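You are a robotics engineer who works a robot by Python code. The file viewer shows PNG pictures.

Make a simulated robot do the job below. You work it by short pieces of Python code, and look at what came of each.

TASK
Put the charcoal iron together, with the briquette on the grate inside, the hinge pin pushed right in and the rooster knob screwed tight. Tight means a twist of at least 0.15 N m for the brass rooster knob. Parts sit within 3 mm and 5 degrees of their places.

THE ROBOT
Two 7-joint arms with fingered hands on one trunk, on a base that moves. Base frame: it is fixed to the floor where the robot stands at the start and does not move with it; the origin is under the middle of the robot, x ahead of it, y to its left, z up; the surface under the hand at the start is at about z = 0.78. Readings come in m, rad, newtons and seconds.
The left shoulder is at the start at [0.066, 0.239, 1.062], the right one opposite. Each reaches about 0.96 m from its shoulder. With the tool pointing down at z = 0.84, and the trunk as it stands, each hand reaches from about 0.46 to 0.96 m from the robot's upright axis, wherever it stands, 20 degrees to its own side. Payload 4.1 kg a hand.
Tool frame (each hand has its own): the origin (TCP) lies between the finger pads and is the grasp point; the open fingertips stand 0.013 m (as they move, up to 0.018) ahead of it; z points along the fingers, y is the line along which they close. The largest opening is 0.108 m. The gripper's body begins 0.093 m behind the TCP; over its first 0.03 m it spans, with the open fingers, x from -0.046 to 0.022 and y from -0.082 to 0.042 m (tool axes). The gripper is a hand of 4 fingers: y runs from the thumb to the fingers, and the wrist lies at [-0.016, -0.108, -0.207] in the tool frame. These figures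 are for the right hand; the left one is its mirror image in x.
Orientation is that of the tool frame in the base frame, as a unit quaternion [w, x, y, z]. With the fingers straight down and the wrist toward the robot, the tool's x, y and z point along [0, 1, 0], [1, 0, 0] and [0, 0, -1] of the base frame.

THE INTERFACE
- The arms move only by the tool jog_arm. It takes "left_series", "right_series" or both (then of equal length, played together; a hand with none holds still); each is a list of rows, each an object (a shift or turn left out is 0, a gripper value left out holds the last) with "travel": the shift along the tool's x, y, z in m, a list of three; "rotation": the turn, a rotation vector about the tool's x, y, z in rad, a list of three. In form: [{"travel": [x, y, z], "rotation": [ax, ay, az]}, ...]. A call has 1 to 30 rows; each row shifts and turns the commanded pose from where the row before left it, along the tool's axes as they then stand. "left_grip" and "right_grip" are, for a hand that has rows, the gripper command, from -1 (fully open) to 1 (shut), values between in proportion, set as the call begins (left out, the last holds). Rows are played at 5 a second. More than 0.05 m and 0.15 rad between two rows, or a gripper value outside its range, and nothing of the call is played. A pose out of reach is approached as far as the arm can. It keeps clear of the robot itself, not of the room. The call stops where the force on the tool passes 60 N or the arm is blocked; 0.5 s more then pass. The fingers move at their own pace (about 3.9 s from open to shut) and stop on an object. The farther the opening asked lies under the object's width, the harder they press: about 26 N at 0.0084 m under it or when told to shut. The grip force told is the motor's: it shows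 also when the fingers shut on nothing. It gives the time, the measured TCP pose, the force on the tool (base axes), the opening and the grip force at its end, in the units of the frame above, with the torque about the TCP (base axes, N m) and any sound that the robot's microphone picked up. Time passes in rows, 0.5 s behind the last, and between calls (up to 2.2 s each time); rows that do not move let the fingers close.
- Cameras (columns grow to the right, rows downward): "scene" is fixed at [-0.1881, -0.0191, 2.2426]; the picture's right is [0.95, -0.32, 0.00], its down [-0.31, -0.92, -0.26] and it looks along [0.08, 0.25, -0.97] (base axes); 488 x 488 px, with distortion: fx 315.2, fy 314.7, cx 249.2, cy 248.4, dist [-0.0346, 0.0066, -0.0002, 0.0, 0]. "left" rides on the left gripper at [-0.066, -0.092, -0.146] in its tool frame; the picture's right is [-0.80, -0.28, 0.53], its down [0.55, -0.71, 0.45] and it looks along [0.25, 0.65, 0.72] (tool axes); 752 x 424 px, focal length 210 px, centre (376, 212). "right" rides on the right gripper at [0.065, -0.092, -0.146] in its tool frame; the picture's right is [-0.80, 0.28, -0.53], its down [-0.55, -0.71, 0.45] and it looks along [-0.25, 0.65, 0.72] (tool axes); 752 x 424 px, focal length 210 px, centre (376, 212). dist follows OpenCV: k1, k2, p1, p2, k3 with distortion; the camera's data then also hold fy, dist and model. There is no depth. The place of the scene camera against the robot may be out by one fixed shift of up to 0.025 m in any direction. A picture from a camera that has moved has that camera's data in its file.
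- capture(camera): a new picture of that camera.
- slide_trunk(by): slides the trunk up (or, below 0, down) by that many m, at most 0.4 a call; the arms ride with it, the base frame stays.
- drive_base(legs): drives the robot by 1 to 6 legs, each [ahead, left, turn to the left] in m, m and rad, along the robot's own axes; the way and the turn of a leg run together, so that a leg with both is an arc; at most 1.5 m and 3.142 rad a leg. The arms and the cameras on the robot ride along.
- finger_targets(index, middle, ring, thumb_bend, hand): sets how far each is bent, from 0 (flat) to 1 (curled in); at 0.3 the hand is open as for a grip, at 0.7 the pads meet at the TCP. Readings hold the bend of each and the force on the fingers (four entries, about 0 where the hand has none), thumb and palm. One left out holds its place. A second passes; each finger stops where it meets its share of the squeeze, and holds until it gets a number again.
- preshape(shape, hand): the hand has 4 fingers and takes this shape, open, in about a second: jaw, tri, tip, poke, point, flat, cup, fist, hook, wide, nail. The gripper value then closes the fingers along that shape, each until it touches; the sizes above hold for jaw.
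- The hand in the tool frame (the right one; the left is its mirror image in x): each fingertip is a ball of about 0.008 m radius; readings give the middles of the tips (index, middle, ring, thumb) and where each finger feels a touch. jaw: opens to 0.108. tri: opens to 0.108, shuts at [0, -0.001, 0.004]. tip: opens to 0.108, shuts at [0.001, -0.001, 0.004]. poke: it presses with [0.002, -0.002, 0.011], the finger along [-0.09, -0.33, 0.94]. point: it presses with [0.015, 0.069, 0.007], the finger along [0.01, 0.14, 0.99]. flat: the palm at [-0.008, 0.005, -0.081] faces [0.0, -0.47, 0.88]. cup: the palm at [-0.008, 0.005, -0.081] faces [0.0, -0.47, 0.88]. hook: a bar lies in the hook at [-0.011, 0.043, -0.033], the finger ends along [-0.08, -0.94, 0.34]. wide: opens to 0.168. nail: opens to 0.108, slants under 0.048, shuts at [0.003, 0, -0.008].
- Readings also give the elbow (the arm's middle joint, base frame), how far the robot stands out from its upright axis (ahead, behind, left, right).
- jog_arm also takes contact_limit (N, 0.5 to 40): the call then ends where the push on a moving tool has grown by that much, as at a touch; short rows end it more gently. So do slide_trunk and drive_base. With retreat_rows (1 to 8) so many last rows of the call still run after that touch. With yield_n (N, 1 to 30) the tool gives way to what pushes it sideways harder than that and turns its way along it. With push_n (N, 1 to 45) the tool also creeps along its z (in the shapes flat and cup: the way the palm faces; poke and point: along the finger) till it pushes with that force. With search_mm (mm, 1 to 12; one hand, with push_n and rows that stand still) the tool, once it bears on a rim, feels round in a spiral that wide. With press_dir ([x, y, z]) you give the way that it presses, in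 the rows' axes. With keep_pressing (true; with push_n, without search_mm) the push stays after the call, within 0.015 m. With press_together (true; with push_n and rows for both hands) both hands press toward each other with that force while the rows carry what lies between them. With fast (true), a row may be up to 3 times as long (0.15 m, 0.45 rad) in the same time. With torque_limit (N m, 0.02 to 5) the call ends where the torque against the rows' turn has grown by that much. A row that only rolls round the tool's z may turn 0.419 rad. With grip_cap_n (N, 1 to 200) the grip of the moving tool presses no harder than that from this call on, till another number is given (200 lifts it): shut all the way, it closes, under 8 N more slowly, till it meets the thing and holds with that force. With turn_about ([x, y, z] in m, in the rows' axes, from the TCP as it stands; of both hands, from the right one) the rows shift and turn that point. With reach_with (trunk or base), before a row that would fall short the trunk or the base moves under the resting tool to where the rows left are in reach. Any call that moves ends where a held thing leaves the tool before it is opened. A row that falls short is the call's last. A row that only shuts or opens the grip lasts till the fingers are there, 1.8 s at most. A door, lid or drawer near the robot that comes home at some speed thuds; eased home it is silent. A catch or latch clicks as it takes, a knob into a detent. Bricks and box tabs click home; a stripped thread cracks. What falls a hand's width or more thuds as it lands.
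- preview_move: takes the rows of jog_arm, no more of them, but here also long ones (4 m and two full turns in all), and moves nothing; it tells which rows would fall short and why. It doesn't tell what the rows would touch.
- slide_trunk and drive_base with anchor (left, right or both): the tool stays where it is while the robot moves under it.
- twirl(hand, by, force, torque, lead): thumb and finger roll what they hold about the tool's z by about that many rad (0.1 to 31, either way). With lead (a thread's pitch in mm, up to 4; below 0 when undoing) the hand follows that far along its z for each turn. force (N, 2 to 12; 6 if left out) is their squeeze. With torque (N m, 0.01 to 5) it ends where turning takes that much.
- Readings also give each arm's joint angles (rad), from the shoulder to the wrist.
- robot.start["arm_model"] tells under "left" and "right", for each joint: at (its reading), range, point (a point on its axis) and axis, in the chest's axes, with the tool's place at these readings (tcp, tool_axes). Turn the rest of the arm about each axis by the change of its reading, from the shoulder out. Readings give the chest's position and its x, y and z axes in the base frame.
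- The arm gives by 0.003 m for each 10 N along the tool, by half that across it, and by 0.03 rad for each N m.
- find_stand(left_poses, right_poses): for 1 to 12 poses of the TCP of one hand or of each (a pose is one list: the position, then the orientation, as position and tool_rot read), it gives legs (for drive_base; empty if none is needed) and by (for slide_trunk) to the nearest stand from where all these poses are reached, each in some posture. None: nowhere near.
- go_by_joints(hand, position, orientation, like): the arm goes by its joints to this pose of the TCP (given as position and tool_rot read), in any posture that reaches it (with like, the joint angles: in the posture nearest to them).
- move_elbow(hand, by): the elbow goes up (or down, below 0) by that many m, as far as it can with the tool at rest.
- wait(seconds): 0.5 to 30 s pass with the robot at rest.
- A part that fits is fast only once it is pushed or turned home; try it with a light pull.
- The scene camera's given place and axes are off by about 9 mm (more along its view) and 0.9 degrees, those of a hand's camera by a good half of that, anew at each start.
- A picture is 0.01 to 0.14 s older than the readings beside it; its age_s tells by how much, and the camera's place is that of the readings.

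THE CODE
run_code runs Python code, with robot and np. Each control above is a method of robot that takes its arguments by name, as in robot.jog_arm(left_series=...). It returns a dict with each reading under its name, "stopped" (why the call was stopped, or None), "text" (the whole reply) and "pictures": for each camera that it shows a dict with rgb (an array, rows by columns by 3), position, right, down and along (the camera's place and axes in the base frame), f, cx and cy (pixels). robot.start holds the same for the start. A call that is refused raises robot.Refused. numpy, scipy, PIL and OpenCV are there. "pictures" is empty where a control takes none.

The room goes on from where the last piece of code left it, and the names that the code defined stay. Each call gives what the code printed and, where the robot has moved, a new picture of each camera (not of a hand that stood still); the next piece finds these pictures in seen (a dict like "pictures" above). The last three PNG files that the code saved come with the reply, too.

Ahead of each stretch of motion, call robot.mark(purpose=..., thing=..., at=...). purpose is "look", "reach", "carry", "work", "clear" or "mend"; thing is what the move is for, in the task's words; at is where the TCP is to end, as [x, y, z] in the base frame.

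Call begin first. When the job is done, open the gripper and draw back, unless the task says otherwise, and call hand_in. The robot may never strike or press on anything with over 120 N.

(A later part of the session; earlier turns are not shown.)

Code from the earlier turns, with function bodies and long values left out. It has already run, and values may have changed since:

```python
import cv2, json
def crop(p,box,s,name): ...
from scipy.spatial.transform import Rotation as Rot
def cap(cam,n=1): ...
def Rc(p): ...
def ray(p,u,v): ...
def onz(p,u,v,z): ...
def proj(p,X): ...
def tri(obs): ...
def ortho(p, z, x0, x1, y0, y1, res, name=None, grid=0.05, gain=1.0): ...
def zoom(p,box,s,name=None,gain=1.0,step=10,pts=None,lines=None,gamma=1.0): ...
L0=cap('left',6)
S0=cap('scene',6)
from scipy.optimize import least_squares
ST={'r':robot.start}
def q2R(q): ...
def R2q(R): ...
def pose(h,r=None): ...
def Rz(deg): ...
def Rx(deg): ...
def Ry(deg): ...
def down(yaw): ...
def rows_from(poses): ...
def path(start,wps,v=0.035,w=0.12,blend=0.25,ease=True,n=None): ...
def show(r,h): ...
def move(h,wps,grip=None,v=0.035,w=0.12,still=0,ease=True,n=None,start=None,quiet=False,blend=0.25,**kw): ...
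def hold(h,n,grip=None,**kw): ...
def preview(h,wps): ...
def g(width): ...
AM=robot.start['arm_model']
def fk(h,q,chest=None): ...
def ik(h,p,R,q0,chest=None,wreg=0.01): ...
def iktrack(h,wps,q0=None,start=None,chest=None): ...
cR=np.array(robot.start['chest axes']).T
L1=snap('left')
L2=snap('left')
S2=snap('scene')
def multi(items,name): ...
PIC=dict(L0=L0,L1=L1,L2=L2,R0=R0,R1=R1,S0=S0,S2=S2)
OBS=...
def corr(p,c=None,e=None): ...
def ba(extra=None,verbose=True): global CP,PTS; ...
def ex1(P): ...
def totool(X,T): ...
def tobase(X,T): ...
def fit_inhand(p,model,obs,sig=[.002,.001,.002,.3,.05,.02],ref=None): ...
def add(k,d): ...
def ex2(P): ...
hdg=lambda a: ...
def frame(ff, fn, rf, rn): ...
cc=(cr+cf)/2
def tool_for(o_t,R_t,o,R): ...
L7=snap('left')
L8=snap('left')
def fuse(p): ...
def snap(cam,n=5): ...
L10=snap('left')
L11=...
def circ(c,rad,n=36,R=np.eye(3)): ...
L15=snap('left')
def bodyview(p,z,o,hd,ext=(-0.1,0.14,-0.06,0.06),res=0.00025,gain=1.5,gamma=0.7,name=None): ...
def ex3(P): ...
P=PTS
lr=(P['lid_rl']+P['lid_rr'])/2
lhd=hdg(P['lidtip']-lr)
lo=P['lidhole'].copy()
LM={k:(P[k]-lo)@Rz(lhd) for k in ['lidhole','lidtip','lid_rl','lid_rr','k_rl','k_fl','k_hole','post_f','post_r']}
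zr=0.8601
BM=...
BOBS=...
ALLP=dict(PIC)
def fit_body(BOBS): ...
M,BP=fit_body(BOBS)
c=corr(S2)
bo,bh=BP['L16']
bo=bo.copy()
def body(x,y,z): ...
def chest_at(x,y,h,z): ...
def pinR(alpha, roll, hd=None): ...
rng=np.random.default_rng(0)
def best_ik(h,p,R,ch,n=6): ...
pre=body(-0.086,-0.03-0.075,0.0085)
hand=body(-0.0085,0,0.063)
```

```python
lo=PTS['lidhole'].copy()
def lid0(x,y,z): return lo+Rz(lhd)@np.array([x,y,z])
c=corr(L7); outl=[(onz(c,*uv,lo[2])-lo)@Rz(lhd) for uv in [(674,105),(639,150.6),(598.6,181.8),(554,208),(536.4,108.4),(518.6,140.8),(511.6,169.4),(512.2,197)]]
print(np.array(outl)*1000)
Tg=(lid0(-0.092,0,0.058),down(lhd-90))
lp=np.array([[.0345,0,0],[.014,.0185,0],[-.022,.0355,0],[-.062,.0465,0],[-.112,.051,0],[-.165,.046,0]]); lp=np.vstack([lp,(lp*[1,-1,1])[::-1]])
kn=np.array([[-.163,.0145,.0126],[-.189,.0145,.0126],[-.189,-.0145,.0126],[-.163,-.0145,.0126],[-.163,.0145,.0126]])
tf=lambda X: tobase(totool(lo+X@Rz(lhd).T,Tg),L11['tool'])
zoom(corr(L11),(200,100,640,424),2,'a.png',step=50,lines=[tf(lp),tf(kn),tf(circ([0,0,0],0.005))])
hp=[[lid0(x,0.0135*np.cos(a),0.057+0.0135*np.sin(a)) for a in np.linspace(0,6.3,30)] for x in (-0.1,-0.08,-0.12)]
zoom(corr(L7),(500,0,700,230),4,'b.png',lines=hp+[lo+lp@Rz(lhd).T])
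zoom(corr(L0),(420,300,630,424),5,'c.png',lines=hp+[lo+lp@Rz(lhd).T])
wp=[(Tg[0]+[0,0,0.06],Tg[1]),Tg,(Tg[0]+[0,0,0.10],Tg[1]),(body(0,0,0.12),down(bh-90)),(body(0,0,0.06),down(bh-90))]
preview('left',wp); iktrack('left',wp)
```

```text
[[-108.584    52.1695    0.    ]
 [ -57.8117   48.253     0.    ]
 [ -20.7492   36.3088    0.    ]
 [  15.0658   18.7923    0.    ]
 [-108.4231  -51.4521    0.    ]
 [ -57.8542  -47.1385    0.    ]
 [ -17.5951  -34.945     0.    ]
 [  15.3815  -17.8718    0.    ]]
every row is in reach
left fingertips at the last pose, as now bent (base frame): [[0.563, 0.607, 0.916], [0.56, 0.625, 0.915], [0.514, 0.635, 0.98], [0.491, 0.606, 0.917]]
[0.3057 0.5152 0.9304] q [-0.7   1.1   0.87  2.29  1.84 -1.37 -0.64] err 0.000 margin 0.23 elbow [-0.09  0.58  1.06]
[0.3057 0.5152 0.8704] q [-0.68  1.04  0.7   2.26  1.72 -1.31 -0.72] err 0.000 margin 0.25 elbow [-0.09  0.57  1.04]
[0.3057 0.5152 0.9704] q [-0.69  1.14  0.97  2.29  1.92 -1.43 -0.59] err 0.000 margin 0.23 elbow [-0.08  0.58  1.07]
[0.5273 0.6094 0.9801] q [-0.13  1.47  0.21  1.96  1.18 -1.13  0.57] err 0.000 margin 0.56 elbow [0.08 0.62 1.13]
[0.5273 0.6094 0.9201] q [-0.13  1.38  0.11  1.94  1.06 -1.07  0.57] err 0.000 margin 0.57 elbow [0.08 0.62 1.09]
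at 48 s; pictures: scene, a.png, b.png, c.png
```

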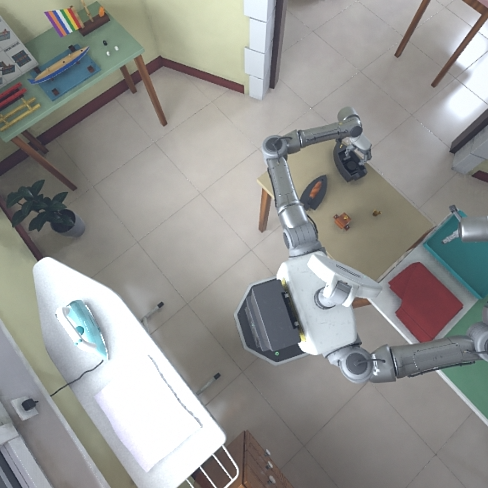

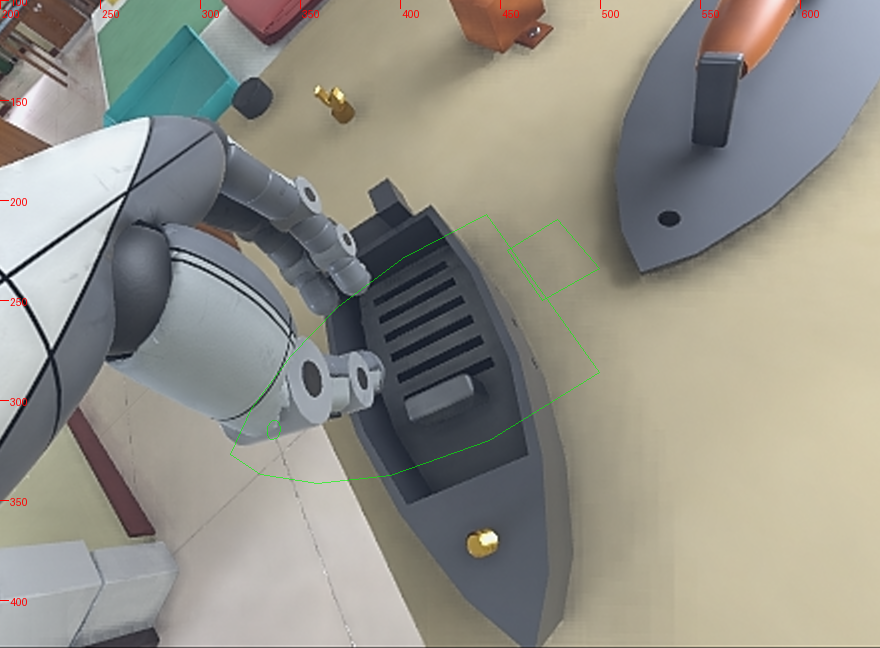

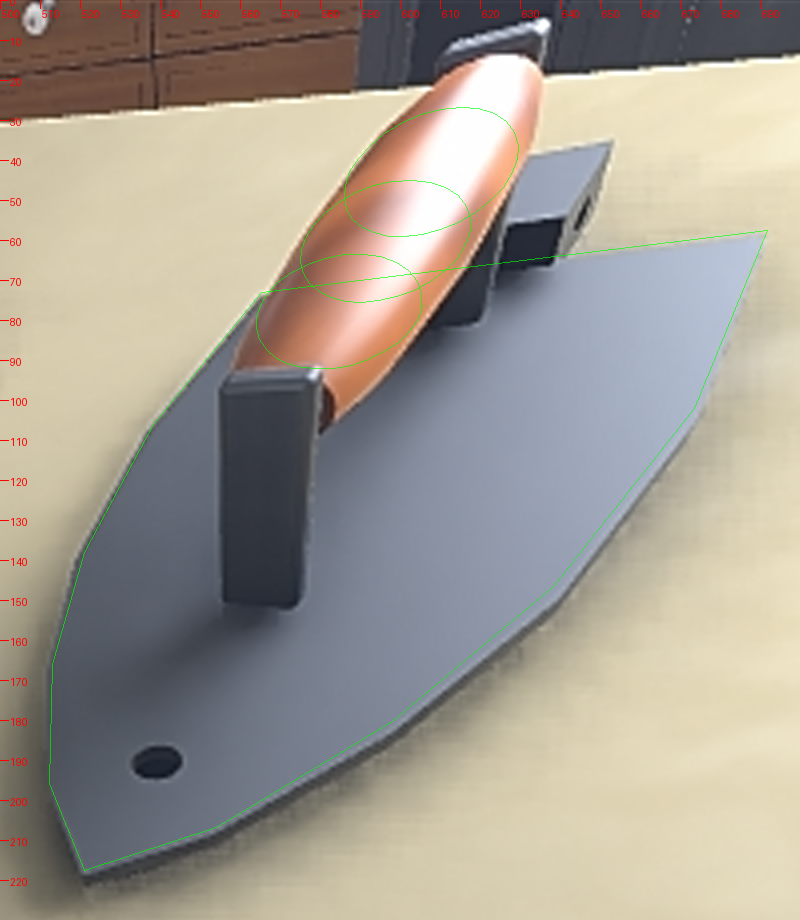

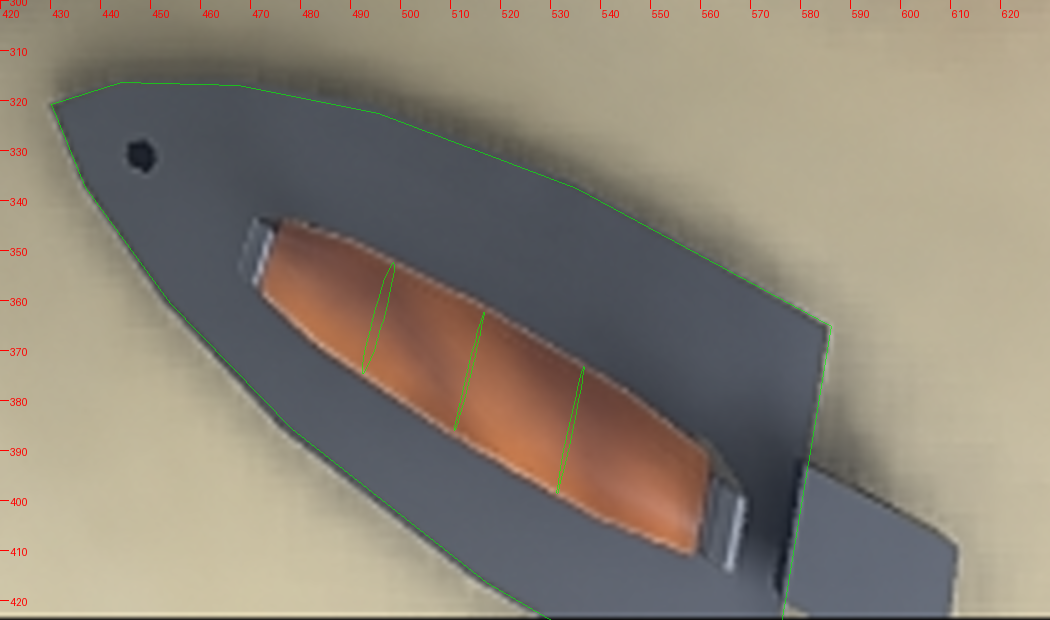

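```python
Rl=down(lhd-90)@Rx(-20); pl=lid0(-0.100,0,0.056)-Rl[:,2]*0.001
Rp=down(bh-90)@Rx(-20)
wp=[(pl+[0.02,0.02,0.075],Rl),(pl-Rl[:,2]*0.035,Rl),(pl,Rl)]
preview('left',wp+[(pl+[0,0,0.11],Rl),(body(0,0,0.12),Rp),(body(-0.008,0,0.06),Rp)])
robot.mark(purpose='reach',thing='lid of the charcoal iron',at=[float(v) for v in pl])
r=robot.preshape(shape='jaw',hand='left'); ST['r']=r
r=move('left',wp,grip=g(0.052),v=0.028,blend=0.5,grip_cap_n=200)
L17=snap('left')
lp=np.array([[.0345,0,0],[.0153,.018,0],[-.019,.035,0],[-.058,.047,0],[-.1085,.0515,0],[-.165,.046,0]]); lp=np.vstack([lp,(lp*[1,-1,1])[::-1]])
zoom(corr(L17),(290,190,530,400),5,'a.png',step=20,gain=1.3,lines=[lo+lp@Rz(lhd).T,lo+kn@Rz(lhd).T])
```

```text
every row is in reach
left fingertips at the last pose, as now bent (base frame): [[0.564, 0.599, 0.928], [0.561, 0.617, 0.927], [0.496, 0.623, 0.974], [0.496, 0.598, 0.905]]
t 51.8 stopped: None
 pos [0.2982 0.5091 0.8689] y [ 0.6184 -0.708   0.341 ] z [ 0.2246 -0.2566 -0.9401]
 F [-0.3, -0.6, 0.5] T [0.03, -0.01, -0.02] w 0.0519 gf 0.0 ff [0.0, 0.0, 0.0, 0.0, 0.1, 0.0]
 q [-0.721, 0.901, 0.789, 2.145, 2.026, -1.241, -1.014] tips [[-0.0081, 0.0343, 0.0046], [0.0094, 0.0342, 0.0036], [0.028, 0.0343, 0.0], [0.0032, -0.0343, 0.0025]]
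  left joints allow a turn about the tool's z of : [2.618, -1.222]
at 52 s; pictures: scene, left, a.png
```

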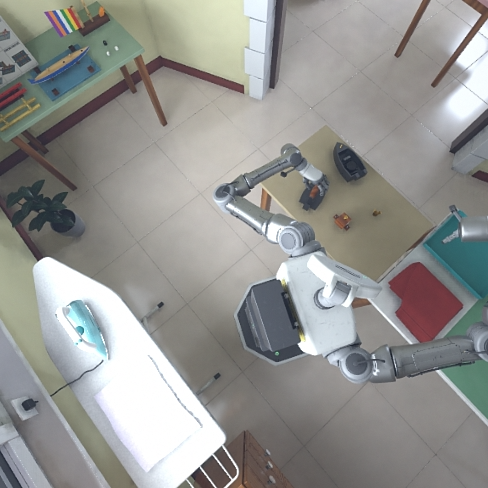

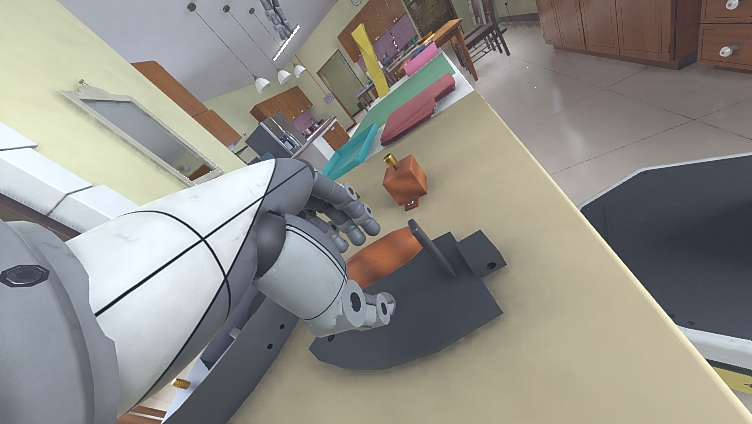

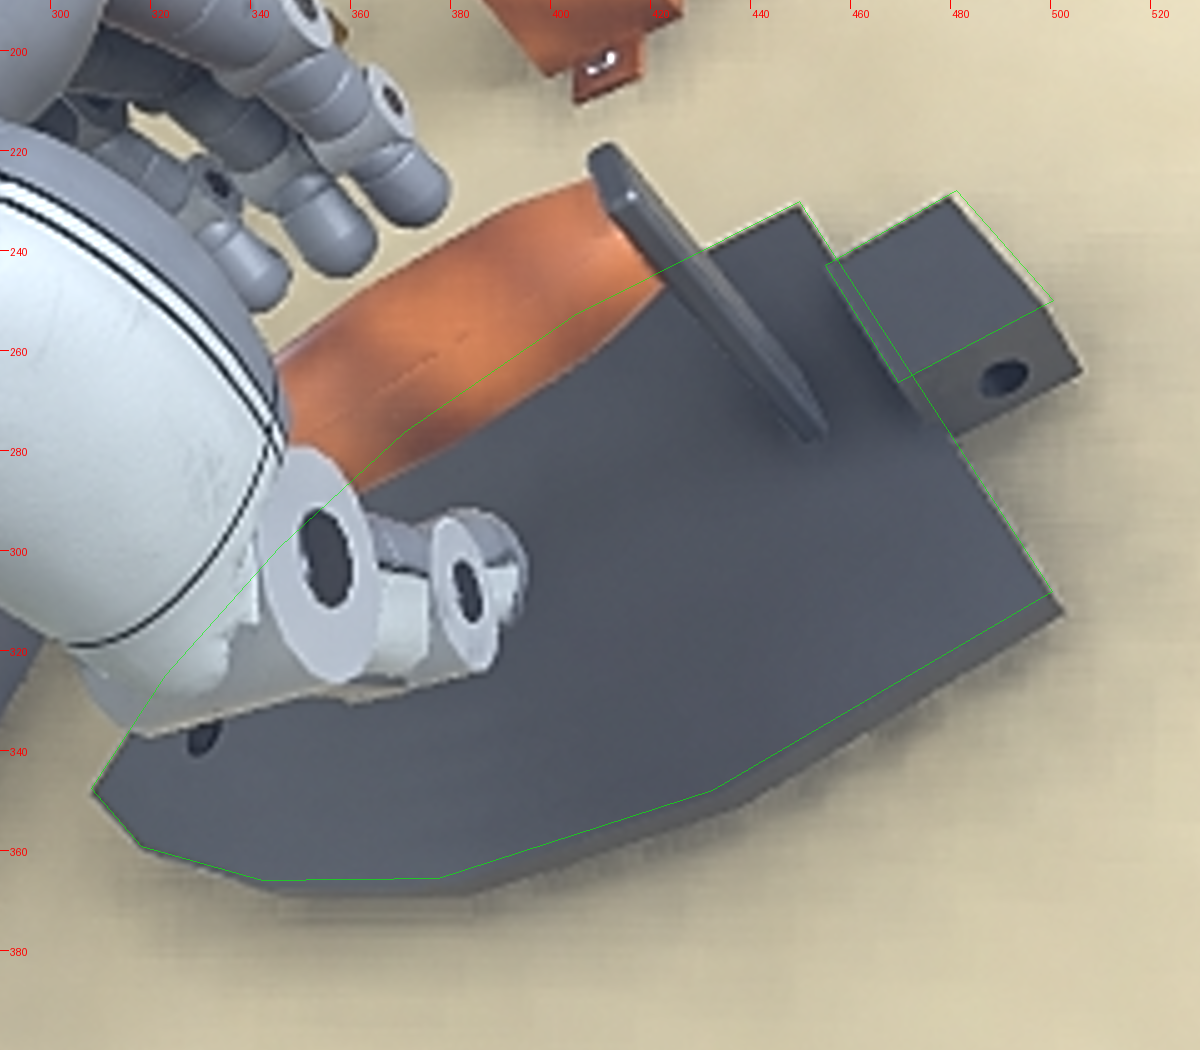

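```python
def onplane(p,uv,o,n):
    d=ray(p,*uv); c0=np.array(p['position']); return c0+d*((np.array(o)-c0)@n)/(d@n)
c=corr(L17); nY=Rz(lhd)[:,1]
tl=lambda X:(X-lo)@Rz(lhd)
LM['rl_bot']=tl(onplane(c,(502.8,312.4),lid0(0,0.046,0),nY)); LM['k_bot']=tl(onplane(c,(506.6,263.8),lid0(0,0.015,0),nY)); LM['k_hole']=tl(onplane(c,(490.8,265.3),lid0(0,0.015,0),nY))
LM['k_rr']=tl(onplane(c,(480,229),lid0(0,-0.015,0),nY)); LM['k_rl']=tl(onplane(c,(499,251),lid0(0,0.015,0),nY))
LM['spec']=tl(onplane(c,(416.3,229),lid0(0,0.007,0),nY))
for k in ['rl_bot','k_bot','k_hole','k_rr','k_rl','spec']: print(k,LM[k]*1000)
r=hold('left',1,grip=1)
if r['left_gripper_force']>15:
    pp=body(0.0915-0.100,0,0.006+0.056)-Rp[:,2]*0.001
    robot.mark(purpose='carry',thing='lid of the charcoal iron',at=[float(v) for v in pp])
    p,R=pose('left')
    r=move('left',[(p+[0,0,0.10],R),(pp+[0,0,0.055],Rp),(pp+[0,0,0.04],Rp)],v=0.02,w=0.08,still=2,blend=0.4)
    L18=snap('left')
    zoom(corr(L18),(290,190,550,410),5,'a.png',step=10,gain=1.5)
```

```text
rl_bot [-164.5973   46.       -5.8816]
k_bot [-187.6924   15.       -4.6787]
k_hole [-176.9209   15.        2.6718]
k_rr [-187.7577  -15.       12.0011]
k_rl [-187.605    15.       13.2545]
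spec [-147.5904    7.       66.677 ]
t 53.9 stopped: None
 pos [0.2987 0.5095 0.8694] y [ 0.618  -0.708   0.3417] z [ 0.2265 -0.2559 -0.9398]
 F [0.7, -0.4, 0.4] T [-0.03, -0.06, 0.02] w 0.0198 gf 26.0 ff [15.2, 7.1, 3.8, 0.0, 24.3, 0.0]
 q [-0.721, 0.901, 0.791, 2.143, 2.026, -1.241, -1.014] tips [[-0.0099, 0.0166, 0.0049], [0.01, 0.0176, 0.004], [0.0281, 0.0162, 0.0003], [0.0009, -0.0217, 0.0026]]
  left_mean force : [0.88, -0.99, 0.48]
  left_touch : [[-0.0097, 0.0137, 0.0041], [0.0085, 0.014, 0.0032], [0.027, 0.0135, 0.0011], [0.0006, -0.0163, 0.0024]]
  right_mean force : [-0.13, 0.17, 0.05]
  left joints allow a turn about the tool's z of : [2.618, -1.222]
t 59.0 stopped: None
 pos [0.5295 0.6014 0.9629] y [0.9243 0.1718 0.3408] z [ 0.3362  0.056  -0.9401]
 F [-1.0, -0.3, -8.6] T [-0.05, -0.04, -0.02] w 0.0184 gf 26.4 ff [15.1, 6.3, 2.6, 0.0, 26.3, 0.0]
 q [-0.323, 1.222, 0.332, 2.114, 0.752, -0.878, 0.658] tips [[-0.0088, 0.0165, 0.0041], [0.0093, 0.0162, 0.0031], [0.0274, 0.0173, -0.0006], [0.001, -0.0215, 0.0037]]
  left_mean force : [-0.01, -0.11, -7.56]
  left_touch : [[-0.0095, 0.0127, 0.0044], [0.0098, 0.0122, 0.0019], [0.0272, 0.0119, 0.0009], [0.0012, -0.017, 0.0018]]
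  right_mean force : [0.03, 0.09, -0.09]
  left joints allow a turn about the tool's z of : [3.665, -1.396]
at 59 s; pictures: scene, left, a.png
```

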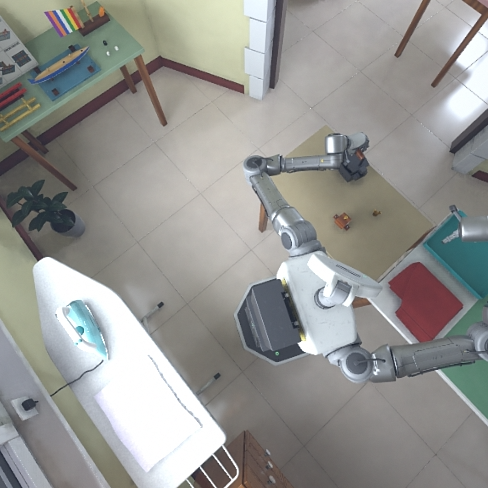

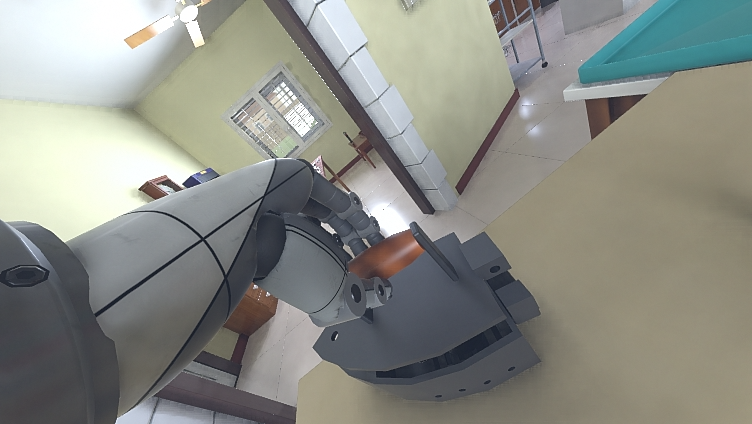

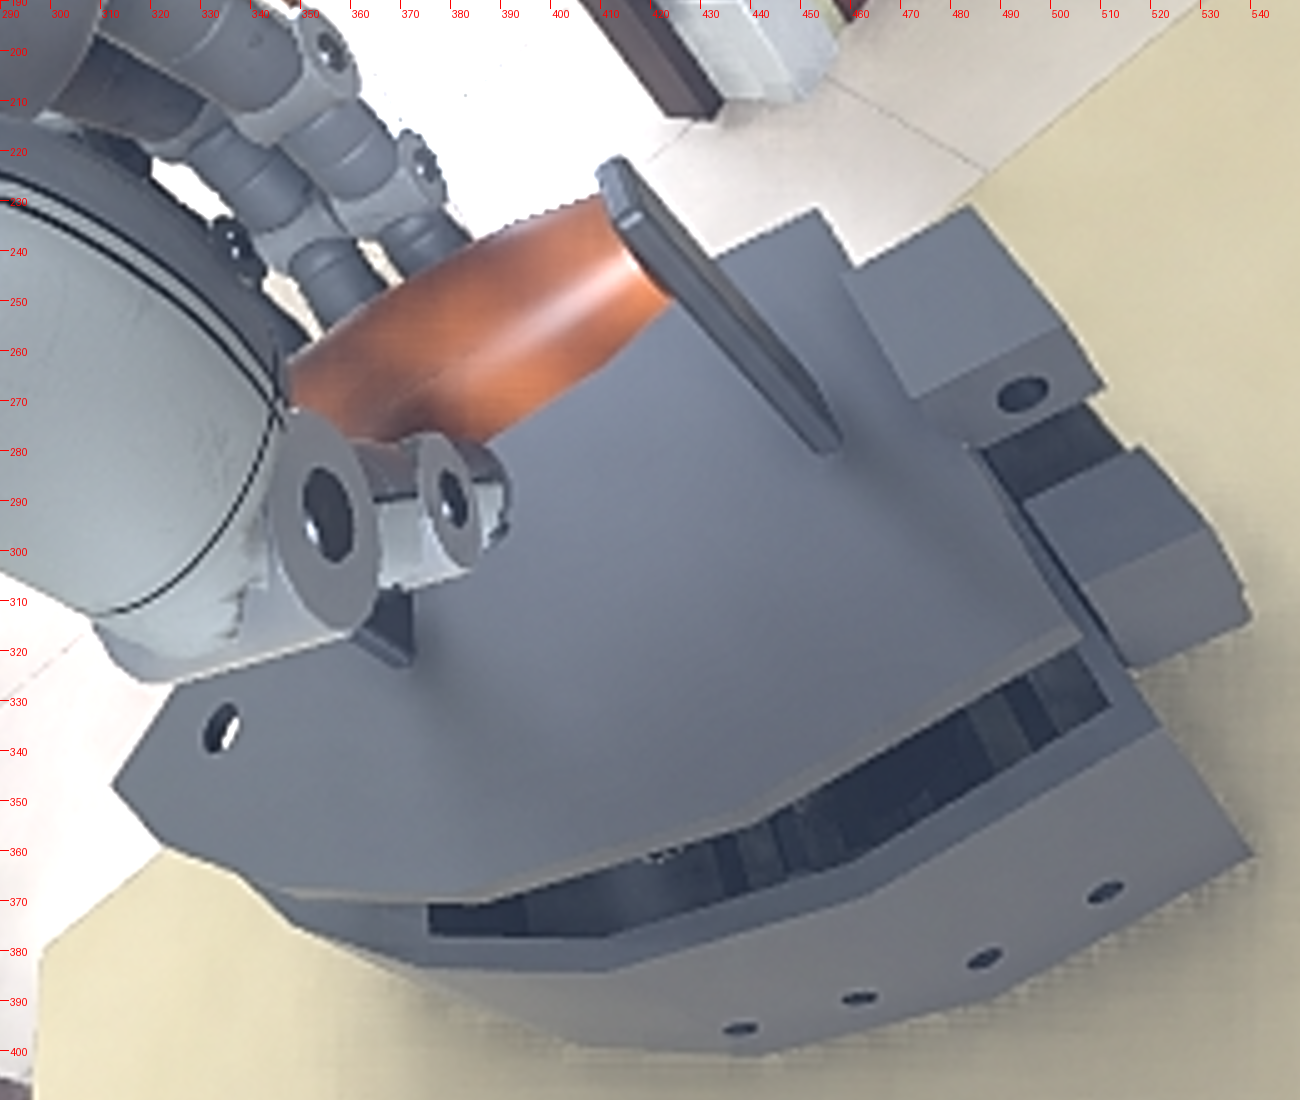

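```python
ALLP['L18']=L18
BOBS['L18']=dict(c_rn=(512.2,330.6),c_fn=(375.4,376.8),n_ri=(517.8,279),n_ro=(530.8,294.5),n_fi=(494.5,290),n_fo=(507,307),o_rn=(522.4,334.6),b_rn=(540.4,361),v1=(511,368.2),v2=(487,381.5),v3=(461.8,389.5),v4=(438.2,395.7))
BOBS['L16'].update(o_rn=(438.8,233.4),b_rn=(453.4,250.4),v1=(450.5,265.7),v2=(451.5,287.6),v3=(448.8,311.3),v4=(445.2,336.7))
BOBS['L15'].update(o_rn=(428.6,193.6),b_rn=(450.6,225),v1=(445.3,244),v2=(445,274.2),v3=(440,307.3),v4=(432.8,343.6))
BOBS['L14'].update(o_rn=(448.2,220.4),v1=(460,260.4),v2=(460.2,286),v3=(456.6,313.8),v4=(451.2,343.4))
BOBS['L0'].update(b_rn=(441,262.9),v1=(429.5,269.5),v3=(410.8,284.8),v4=(401.1,291.1))
ALLP['L1']=L1; BOBS['L1']={k:OBS[k]['L1'] for k in ['c_rn','c_ff','b_rn','v1','v3','v4']}
for k in ['L6','L7']:
    for n in ['c_n1','c_n2','nose']: BOBS[k].pop(n,None)
M,BP=fit_body(BOBS); BM.update(M)
o17=dict(lid_rr=(449.8,230.6),rl_bot=(502.8,312.4),lidtip=(308.3,347.8),k_rr=(480,229),k_bot=(506.6,263.8),k_hole=(490.8,265.3),lidhole=(330.8,336.6),k_rl=(499,251))
def fit_pose(p,model,obs,o0,hd0,prior=None,free=(0.2,0.2)):
    c=corr(p); Mx=np.array([model[n] for n in obs]); uv=np.array(list(obs.values()))
    def T(x): return x[:3],Rot.from_euler('ZYX',x[3:]).as_matrix()
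    def f(x):
        r=[((proj(c,tobase(Mx,T(x)))-uv)/0.35).ravel(),x[4:]/np.array(free)]
        if prior: r.append(prior(T(x)))
        return np.concatenate(r)
    s=least_squares(f,np.concatenate([o0,[np.radians(hd0),0,0]]),x_scale=0.001); x=s.x
    sd=np.sqrt(np.diag(np.linalg.inv(s.jac.T@s.jac)))
    print('o',x[:3],'ypr',np.degrees(x[3:]).round(2),'sd mm',(sd[:3]*1000).round(1),np.degrees(sd[3:]).round(2),'res',(s.fun[:2*len(obs)]*0.35).round(1))
    return T(x)
TL17=fit_pose(L17,LM,o17,lo,lhd); print(lo,lhd); print('handle in tool',totool(tobase([-0.1,0,0.056],TL17),L17['tool']))
def lidprior(p): return lambda T:(totool(tobase([-0.1,0,0.056],T),p['tool'])[0]-[0,-0.002,0.0015])/np.array([0.002,0.001,0.002])
TL=fit_pose(L18,LM,dict(lid_rr=(453.4,231.3),rl_bot=(506.4,317),lidtip=(312.2,346.8),k_rr=(484,230.6),k_bot=(510.9,267),k_hole=(494.6,268.7),lidhole=(334.2,335.3),k_rl=(503,254.3)),body(.0915,0,.046),bh,lidprior(L18))
print('handle in tool',totool(tobase([-0.1,0,0.056],TL),L18['tool']))
TB=(BP['L18'][0],Rz(BP['L18'][1]))
def rel(TL,TB): print('hole',totool(tobase([0,0,0],TL),TB)*1000,'knuckle',totool(tobase([-.177,0,.0027],TL),TB)*1000,Rot.from_matrix(TB[1].T@TL[1]).as_euler('ZYX',degrees=True))
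rel(TL,TB)
```

```text
26.894614011810994 140
L0 [0.5245 0.6105 0.86  ] 98.2153713606165
L6 [0.5243 0.61   0.86  ] 98.37208151627063
L7 [0.524  0.6104 0.86  ] 98.29835172513715
L10 [0.5233 0.6096 0.8607] 98.28907142631654
L11 [0.5238 0.6091 0.8599] 98.33042002459483
L14 [0.5238 0.6092 0.8603] 98.20575980565397
L15 [0.5233 0.6095 0.86  ] 98.74048033759108
L16 [0.5273 0.6093 0.8601] 100.63849091535576
L18 [0.5267 0.6085 0.8604] 100.85350010189262
L1 [0.5236 0.6095 0.86  ] 98.26969652820313
b_rn [-73.8  46.3 -59.5] [0.4 0.5 1.1]
f_ri [-96.8 -16.1  18.9] [0.6 0.7 0.8]
f_ro [-96.9 -30.   19. ] [0.7 1.  1. ]
hole_in [-85.2 -14.5   9.9] [0.7 1.  1.2]
n_fi [-75.7  16.   18.6] [0.3 0.3 0.5]
n_fo [-76.1  31.7  17.9] [0.4 0.4 0.6]
n_ri [-96.7  16.3  18.9] [0.4 0.4 0.5]
n_ro [-96.5  32.2  19.3] [0.4 0.3 0.5]
o_rn [-73.9  46.1  -0.2] [0.4 0.4 0.8]
stud [91.6  0.2 17.3] [0.3 0.7 1.3]
v1 [-49.   49.  -42.8] [0.3 0.4 1. ]
v2 [-24.1  51.4 -43.6] [0.3 0.5 1.4]
v3 [  1.1  50.5 -43.3] [0.3 0.4 1.1]
v4 [ 26.   48.6 -42.8] [0.3 0.4 1.2]
o [0.3747 0.5761 0.8125] ypr [41.09  0.09  0.36] sd mm [0.2 0.2 0.3] [0.17 0.23 0.48] res [ 0.   0.   0.1  0.1 -0.1  0.4 -0.1  0.   0.1  0.  -0.   0.   0.2 -0.5 -0.1 -0.1]
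[0.3751 0.5755 0.8124] 40.986653274027255
handle in tool [[0.0005 0.0001 0.0005]]
o [0.5128 0.6984 0.902 ] ypr [98.72  1.27 -0.06] sd mm [0.2 0.1 0.3] [0.16 0.22 0.45] res [-0.1 -0.  -0.1  0.1 -0.1 -0.1 -0.1  0.3  0.1 -0.   0.  -0.3  0.1  0.1  0.1 -0.1]
handle in tool [[-0.0001 -0.0021  0.0017]]
hole [[90.8985 -3.3366 41.6174]] knuckle [[-85.875    3.2514  48.2526]] [-2.1334  1.2741 -0.0585]
at 59 s; pictures: none, as the robot has not moved
```

```python
def comp(A,B): return A[0]+A[1]@B[0],A[1]@B[1]
def inv(A): return -A[1].T@A[0],A[1].T
def lid_to(p,TL,TB,z,pitch=0,dx=0,dy=0): return comp(comp(TB,(np.array([0.0914+dx,dy,z]),Ry(pitch))),comp(inv(TL),p['tool']))
tg=lid_to(L18,TL,TB,0.0265,0.8)
r=move('left',[tg],start=L18['tool'],v=0.005,w=0.012,still=1)
L19=snap('left')
zoom(corr(L19),(290,190,550,410),5,'a.png',step=10,gain=1.5)
```

```text
t 60.8 stopped: None
 pos [0.5291 0.6014 0.9457] y [0.9157 0.2087 0.3435] z [ 0.3344  0.0783 -0.9392]
 F [-0.1, 0.3, -8.8] T [-0.04, -0.04, -0.01] w 0.018 gf 25.5 ff [14.2, 6.8, 2.6, 0.0, 25.9, 0.0]
 q [-0.302, 1.175, 0.288, 2.115, 0.658, -0.902, 0.7] tips [[-0.0073, 0.0176, 0.0048], [0.0093, 0.0162, 0.0031], [0.0282, 0.017, -0.0005], [0.001, -0.0215, 0.0037]]
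  left_touch : [[-0.0084, 0.0118, 0.0044], [0.0098, 0.0121, 0.0048], [0.0268, 0.0109, 0.0006], [0.0009, -0.017, 0.0027]]
  left joints allow a turn about the tool's z of : [0.524, -1.396]
at 61 s; pictures: scene, left, a.png
```

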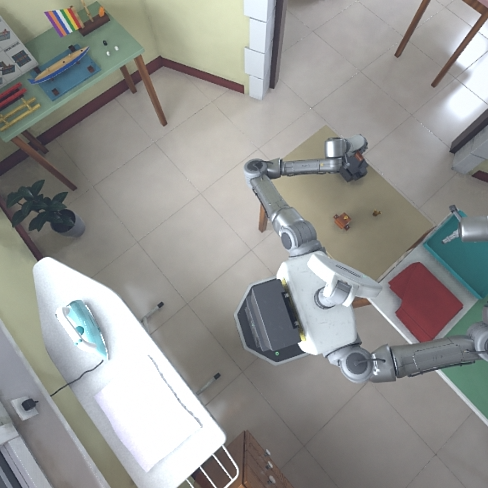

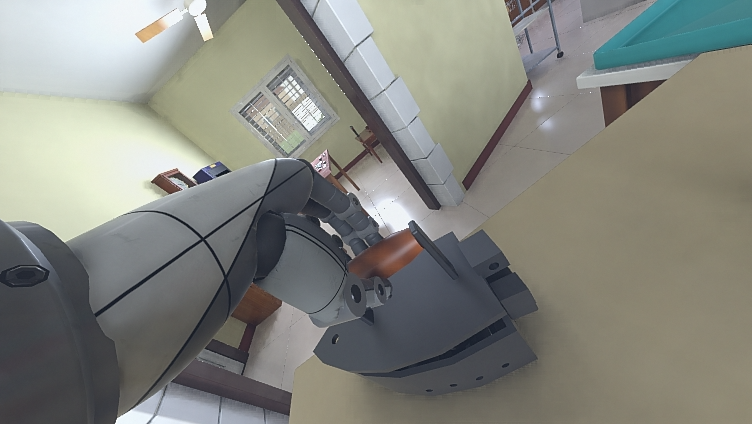

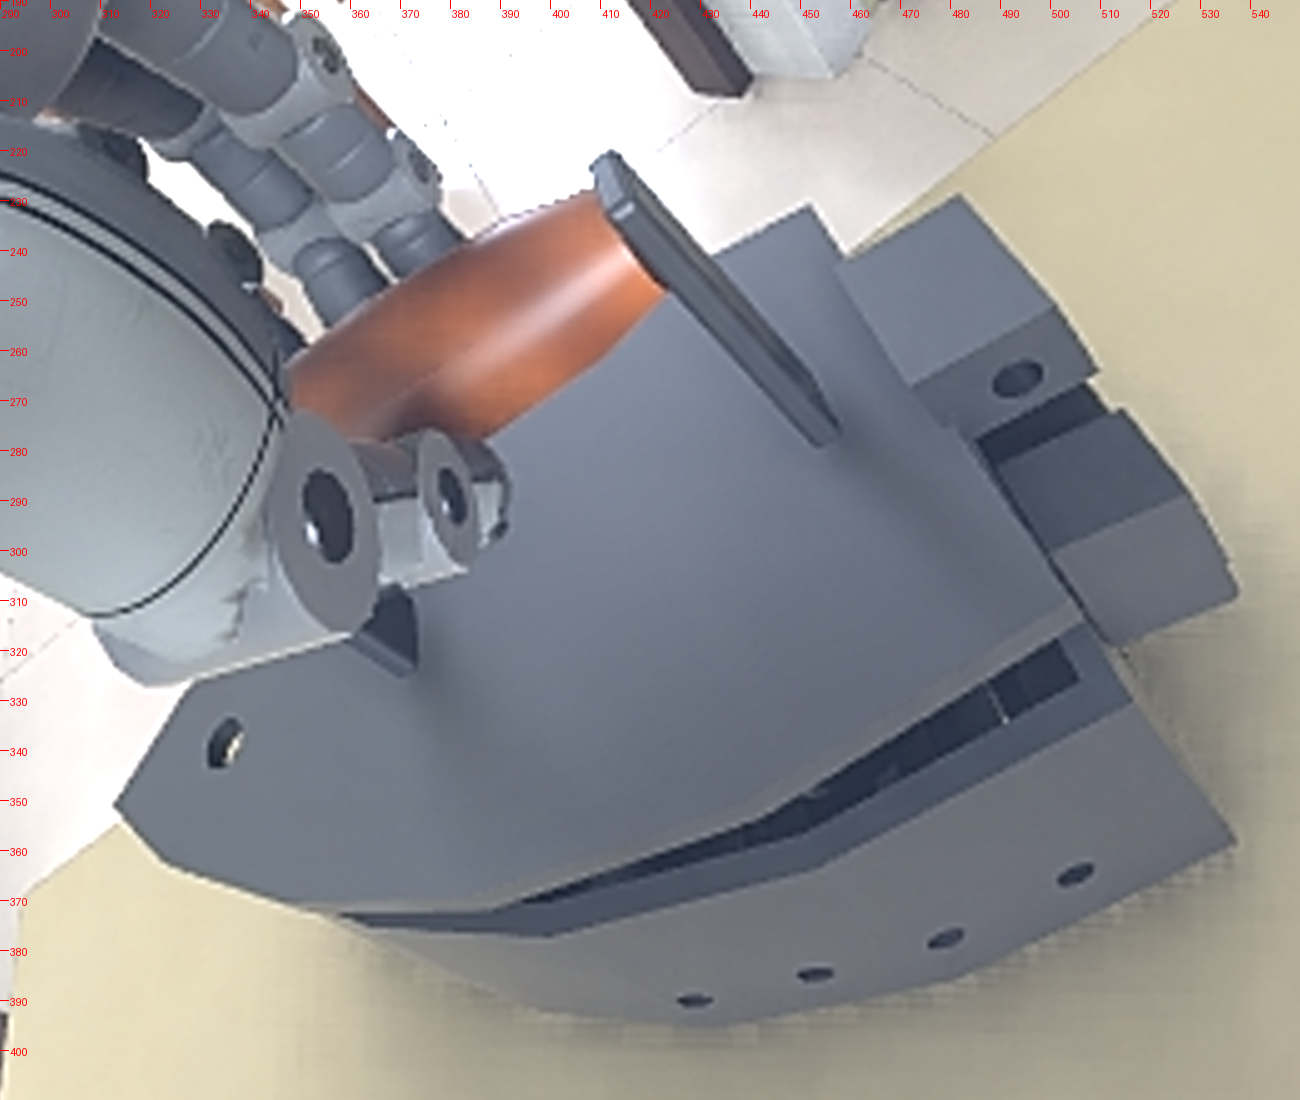

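```python
zp=lambda T:[(T[0][2]-zr)/0.0006]
TB=fit_pose(L19,BM,dict(c_rn=(505.8,325.4),n_ri=(514.4,271.4),n_ro=(527.6,288),n_fo=(501,300.6),o_rn=(517,329.6),b_rn=(537.6,358.4),v1=(505,364.8),v2=(479.1,377.4),v3=(453,384.8),v4=(428.9,390)),bo,bh,zp,free=(0.002,0.002))
TL=fit_pose(L19,LM,dict(lid_rr=(451.8,230.4),rl_bot=(507,314.2),lidtip=(312.6,350.6),k_rr=(482.2,228.6),k_bot=(509.8,264),k_hole=(493.5,265.7),lidhole=(335,338.4),k_rl=(501.2,251.2)),body(.0915,0,.03),bh,lidprior(L19))
rel(TL,TB)
zoom(corr(L19),(320,325,350,355),25,'a.png',step=10,gain=1.0,lines=[tobase(circ([0,0,0],0.0055),TL),tobase(circ([0,0,-.006],0.0055),TL),tobase(circ([.0915,0,.0175],0.0045),TB)])
```

```text
o [0.5261 0.6093 0.86  ] ypr [100.86  -0.03  -0.  ] sd mm [0.2 0.1 0.4] [0.14 0.1  0.1 ] res [ 0.5  0.3  0.1 -0.  -0.1  0.1 -0.4 -0.6 -0.2  0.4 -0.2 -0.1  0.1 -0.   0.3  0.1  0.1 -0.1 -0.3 -0. ]
o [0.5053 0.6981 0.8845] ypr [102.45   1.77   0.07] sd mm [0.2 0.1 0.3] [0.16 0.22 0.44] res [-0.   0.  -0.3 -0.1  0.1 -0.  -0.2  0.1  0.1 -0.1  0.1  0.1 -0.1  0.1  0.3 -0. ]
hole [[91.1719  3.7387 24.4788]] knuckle [[-85.5892  -1.172   32.7063]] [1.5903 1.79   0.0708]
at 61 s; pictures: a.png
```

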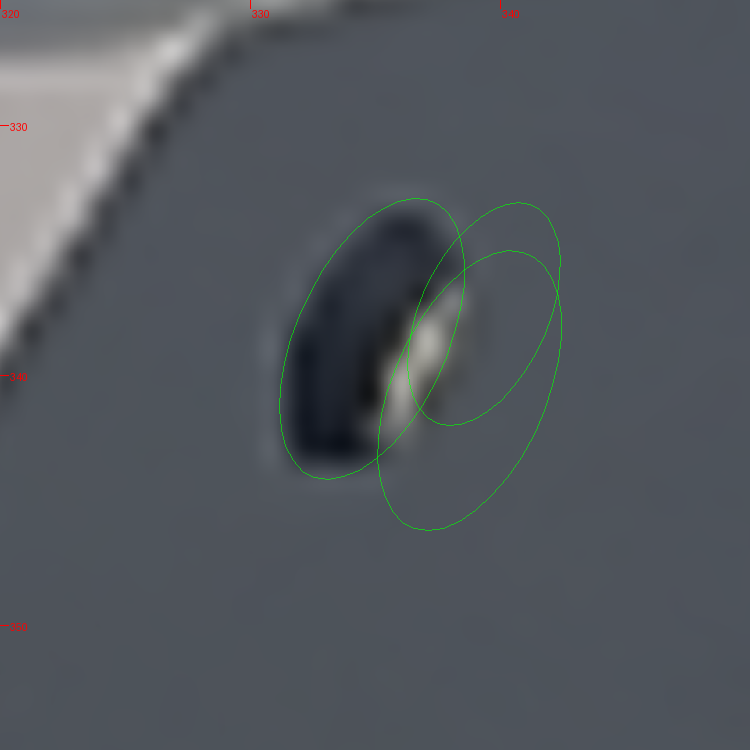

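```python
ob19=dict(c_rn=(505.8,325.4),n_ri=(514.4,271.4),n_ro=(527.6,288),o_rn=(517,329.6),b_rn=(537.6,358.4),v1=(505,364.8),v2=(479.1,377.4),v3=(453,384.8),v4=(428.9,390))
ol19=dict(lid_rr=(451.8,230.4),lidtip=(312.6,350.6),k_rr=(482.2,228.6),k_bot=(509.8,264),k_hole=(493.5,265.7),lidhole=(335,338.4),k_rl=(501.2,251.2))
def track(p0,obs,p1,pred=None,hw=5,sr=6,s=5,minc=0.8):
    g0=p0['flt'].mean(2).astype(np.float32); g1=p1['flt'].mean(2).astype(np.float32); out={}
    def patch(gm,c,h):
        a=np.arange(-h*s,h*s+1)/s; U,V=np.meshgrid(c[0]+a,c[1]+a); return cv2.remap(gm,U.astype(np.float32),V.astype(np.float32),cv2.INTER_CUBIC)
    for n,uv in obs.items():
        c=np.array(pred[n] if pred else uv,float); m=cv2.matchTemplate(patch(g1,c,hw+sr),patch(g0,uv,hw),cv2.TM_CCOEFF_NORMED)
        _,mx,_,l=cv2.minMaxLoc(m)
        if mx>minc: out[n]=tuple(c+np.array(l)/s-sr)
        else: print('lost',n,round(mx,2))
    return out
def measure_lid(p,TB0,TL0,skip=()):
    pb={n:proj(corr(p),tobase(BM[n],TB0))[0] for n in ob19}
    TB=fit_pose(p,BM,track(L19,{n:v for n,v in ob19.items() if n not in skip},p,pb),TB0[0],bh,zp,free=(0.002,0.002))
    TL=fit_pose(p,LM,track(L19,{n:v for n,v in ol19.items() if n not in skip},p),TL0[0],bh,lidprior(p),free=(0.2,0.01)); rel(TL,TB); return TB,TL
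tg=lid_to(L19,TL,TB,0.025,1.2)
r=move('left',[tg],start=L19['tool'],v=0.002,w=0.007,still=1)
L20=snap('left'); TB,TL=measure_lid(L20,TB,TL)
zoom(corr(L20),(290,190,550,410),5,'a.png',step=10,gain=1.5,lines=[tobase(lp,TL),tobase(kn,TL)])
zoom(corr(L20),(320,325,350,355),15,'b.png',step=10,gain=1.0,lines=[tobase(circ([0,0,0],0.005),TL),tobase(circ([0,0,-.006],0.005),TL),tobase(circ([.0915,0,.0175],0.004),TB)])
```

```text
t 62.7 stopped: None
 pos [0.5285 0.602  0.9453] y [0.9225 0.178  0.3426] z [ 0.334   0.0771 -0.9394]
 F [-0.4, -1.0, -6.5] T [-0.05, -0.04, 0.01] w 0.018 gf 26.1 ff [14.3, 6.3, 2.9, 0.0, 25.8, 0.0]
 q [-0.309, 1.187, 0.288, 2.11, 0.681, -0.878, 0.67] tips [[-0.0082, 0.0174, 0.0051], [0.0099, 0.017, 0.0035], [0.0282, 0.017, -0.0005], [0.001, -0.0215, 0.0037]]
  left_touch : [[-0.0078, 0.0118, 0.0042], [0.0088, 0.0117, 0.0024], [0.0272, 0.0112, 0.001], [0.0006, -0.0166, 0.0021]]
  left joints allow a turn about the tool's z of : [0.524, -1.396]
o [0.5257 0.6091 0.8602] ypr [100.64  -0.01   0.05] sd mm [0.2 0.1 0.4] [0.14 0.1  0.1 ] res [ 0.4  0.1 -0.2 -0.3 -0.1  0.1 -0.1  0.4 -0.2 -0.1  0.2 -0.   0.2  0.1  0.1 -0.3 -0.2  0. ]
o [0.5078 0.6985 0.885 ] ypr [100.95   1.05  -0.3 ] sd mm [0.3 0.1 0.3] [0.24 0.31 0.37] res [-0.  -0.   0.1  0.  -0.2  0.3  0.   0.3  0.4  0.2 -0.1 -0.2 -0.2 -0.6]
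hole [[91.2311  1.1284 24.771 ]] knuckle [[-85.686    0.2159  30.7527]] [ 0.3008  1.0626 -0.3455]
at 63 s; pictures: scene, a.png, b.png
```

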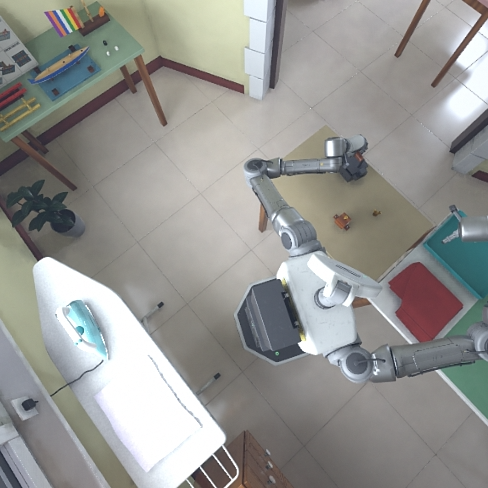

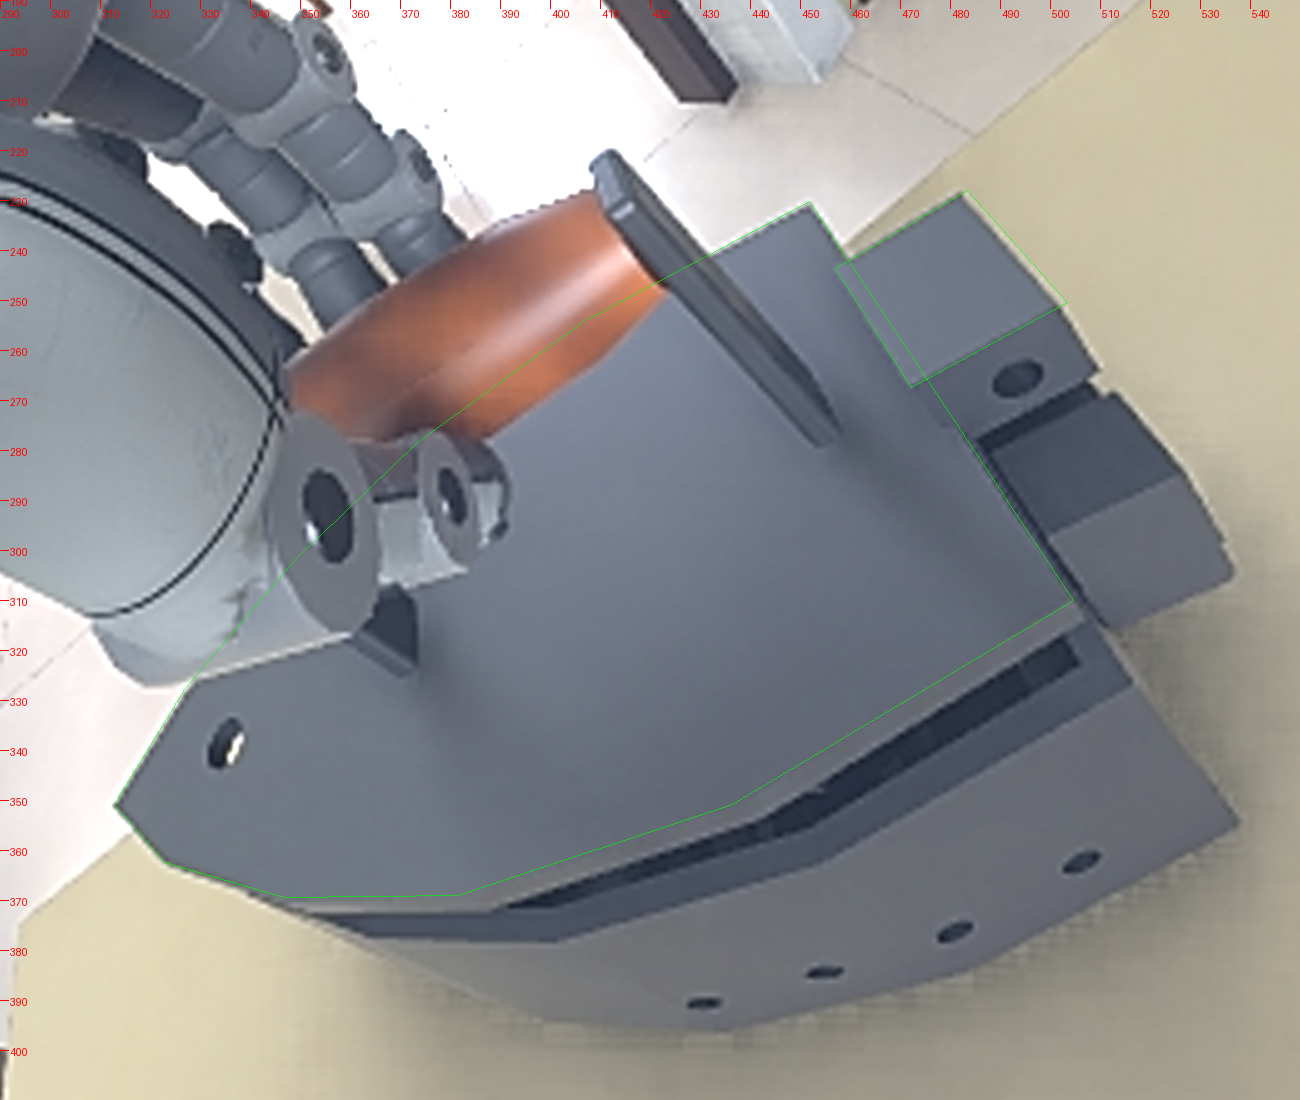

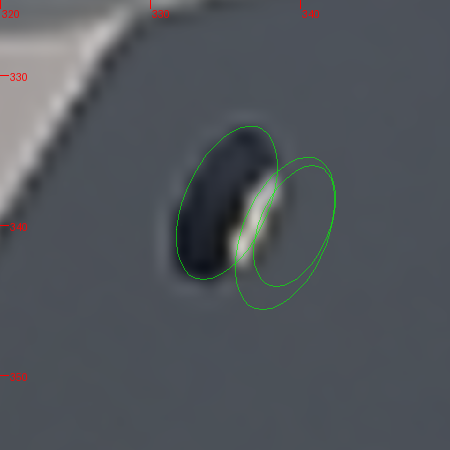

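```python
wp=[lid_to(L20,TL,TB,0.0235,1.0,dy=0.0002),lid_to(L20,TL,TB,0.014,0.5,dy=0.0002),lid_to(L20,TL,TB,0.002,0.0,dy=0.0002)]
r=move('left',wp,start=L20['tool'],v=0.0022,w=0.006,ease=False,contact_limit=7)
L21=snap('left')
zoom(corr(L21),(290,190,550,410),5,'a.png',step=10,gain=1.5)
TB,TL=measure_lid(L21,TB,TL,skip=('c_rn','k_hole','k_bot','n_ri','o_rn'))
```

```text
t 66.0 stopped: stopped in row 12 (left hand): the force on the tool changed by as much as was asked; the commanded pose now lies on the row's line, as far along as the tool got
 pos [0.5303 0.6001 0.9241] y [0.9271 0.163  0.3376] z [ 0.3252  0.098  -0.9405]
 F [-0.8, -0.7, -2.0] T [-0.04, -0.07, 0.0] w 0.0182 gf 26.0 ff [14.5, 6.5, 3.0, 0.0, 26.2, 0.1]
 q [-0.295, 1.157, 0.239, 2.093, 0.627, -0.862, 0.653] tips [[-0.0082, 0.0174, 0.0051], [0.0092, 0.0159, 0.0044], [0.027, 0.0175, 0.0003], [0.001, -0.0215, 0.0037]]
  left_touch : [[-0.008, 0.0114, 0.0042], [0.009, 0.0127, 0.0034], [0.0268, 0.0102, 0.0013], [0.0013, -0.0167, 0.0015]]
  left joints allow a turn about the tool's z of : [0.524, -1.396]
  stopped in row 12 (left hand) : the force on the tool changed by as much as was asked; the commanded pose now lies on the row's line, as far along as the tool got
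o [0.5263 0.6082 0.8594] ypr [99.7  -0.19 -0.34] sd mm [0.2 0.2 0.4] [0.15 0.11 0.11] res [-1.2 -1.3  0.2  1.3  0.5  1.   0.4  0.4  0.1 -0.5  0.1 -0.9]
lost lid_rr 0.73
lost k_rr 0.69
lost lidhole 0.25
o [0.5104 0.6988 0.867 ] ypr [101.07   0.99  -0.36] sd mm [0.4 0.3 0.6] [0.49 0.59 0.55] res [0.  0.1 0.1 0.1]
hole [[91.9871  0.3664  7.3195]] knuckle [[-84.8687  -3.8799  13.6669]] [ 1.3756  1.1809 -0.0121]
at 66 s; pictures: scene, left, a.png
```

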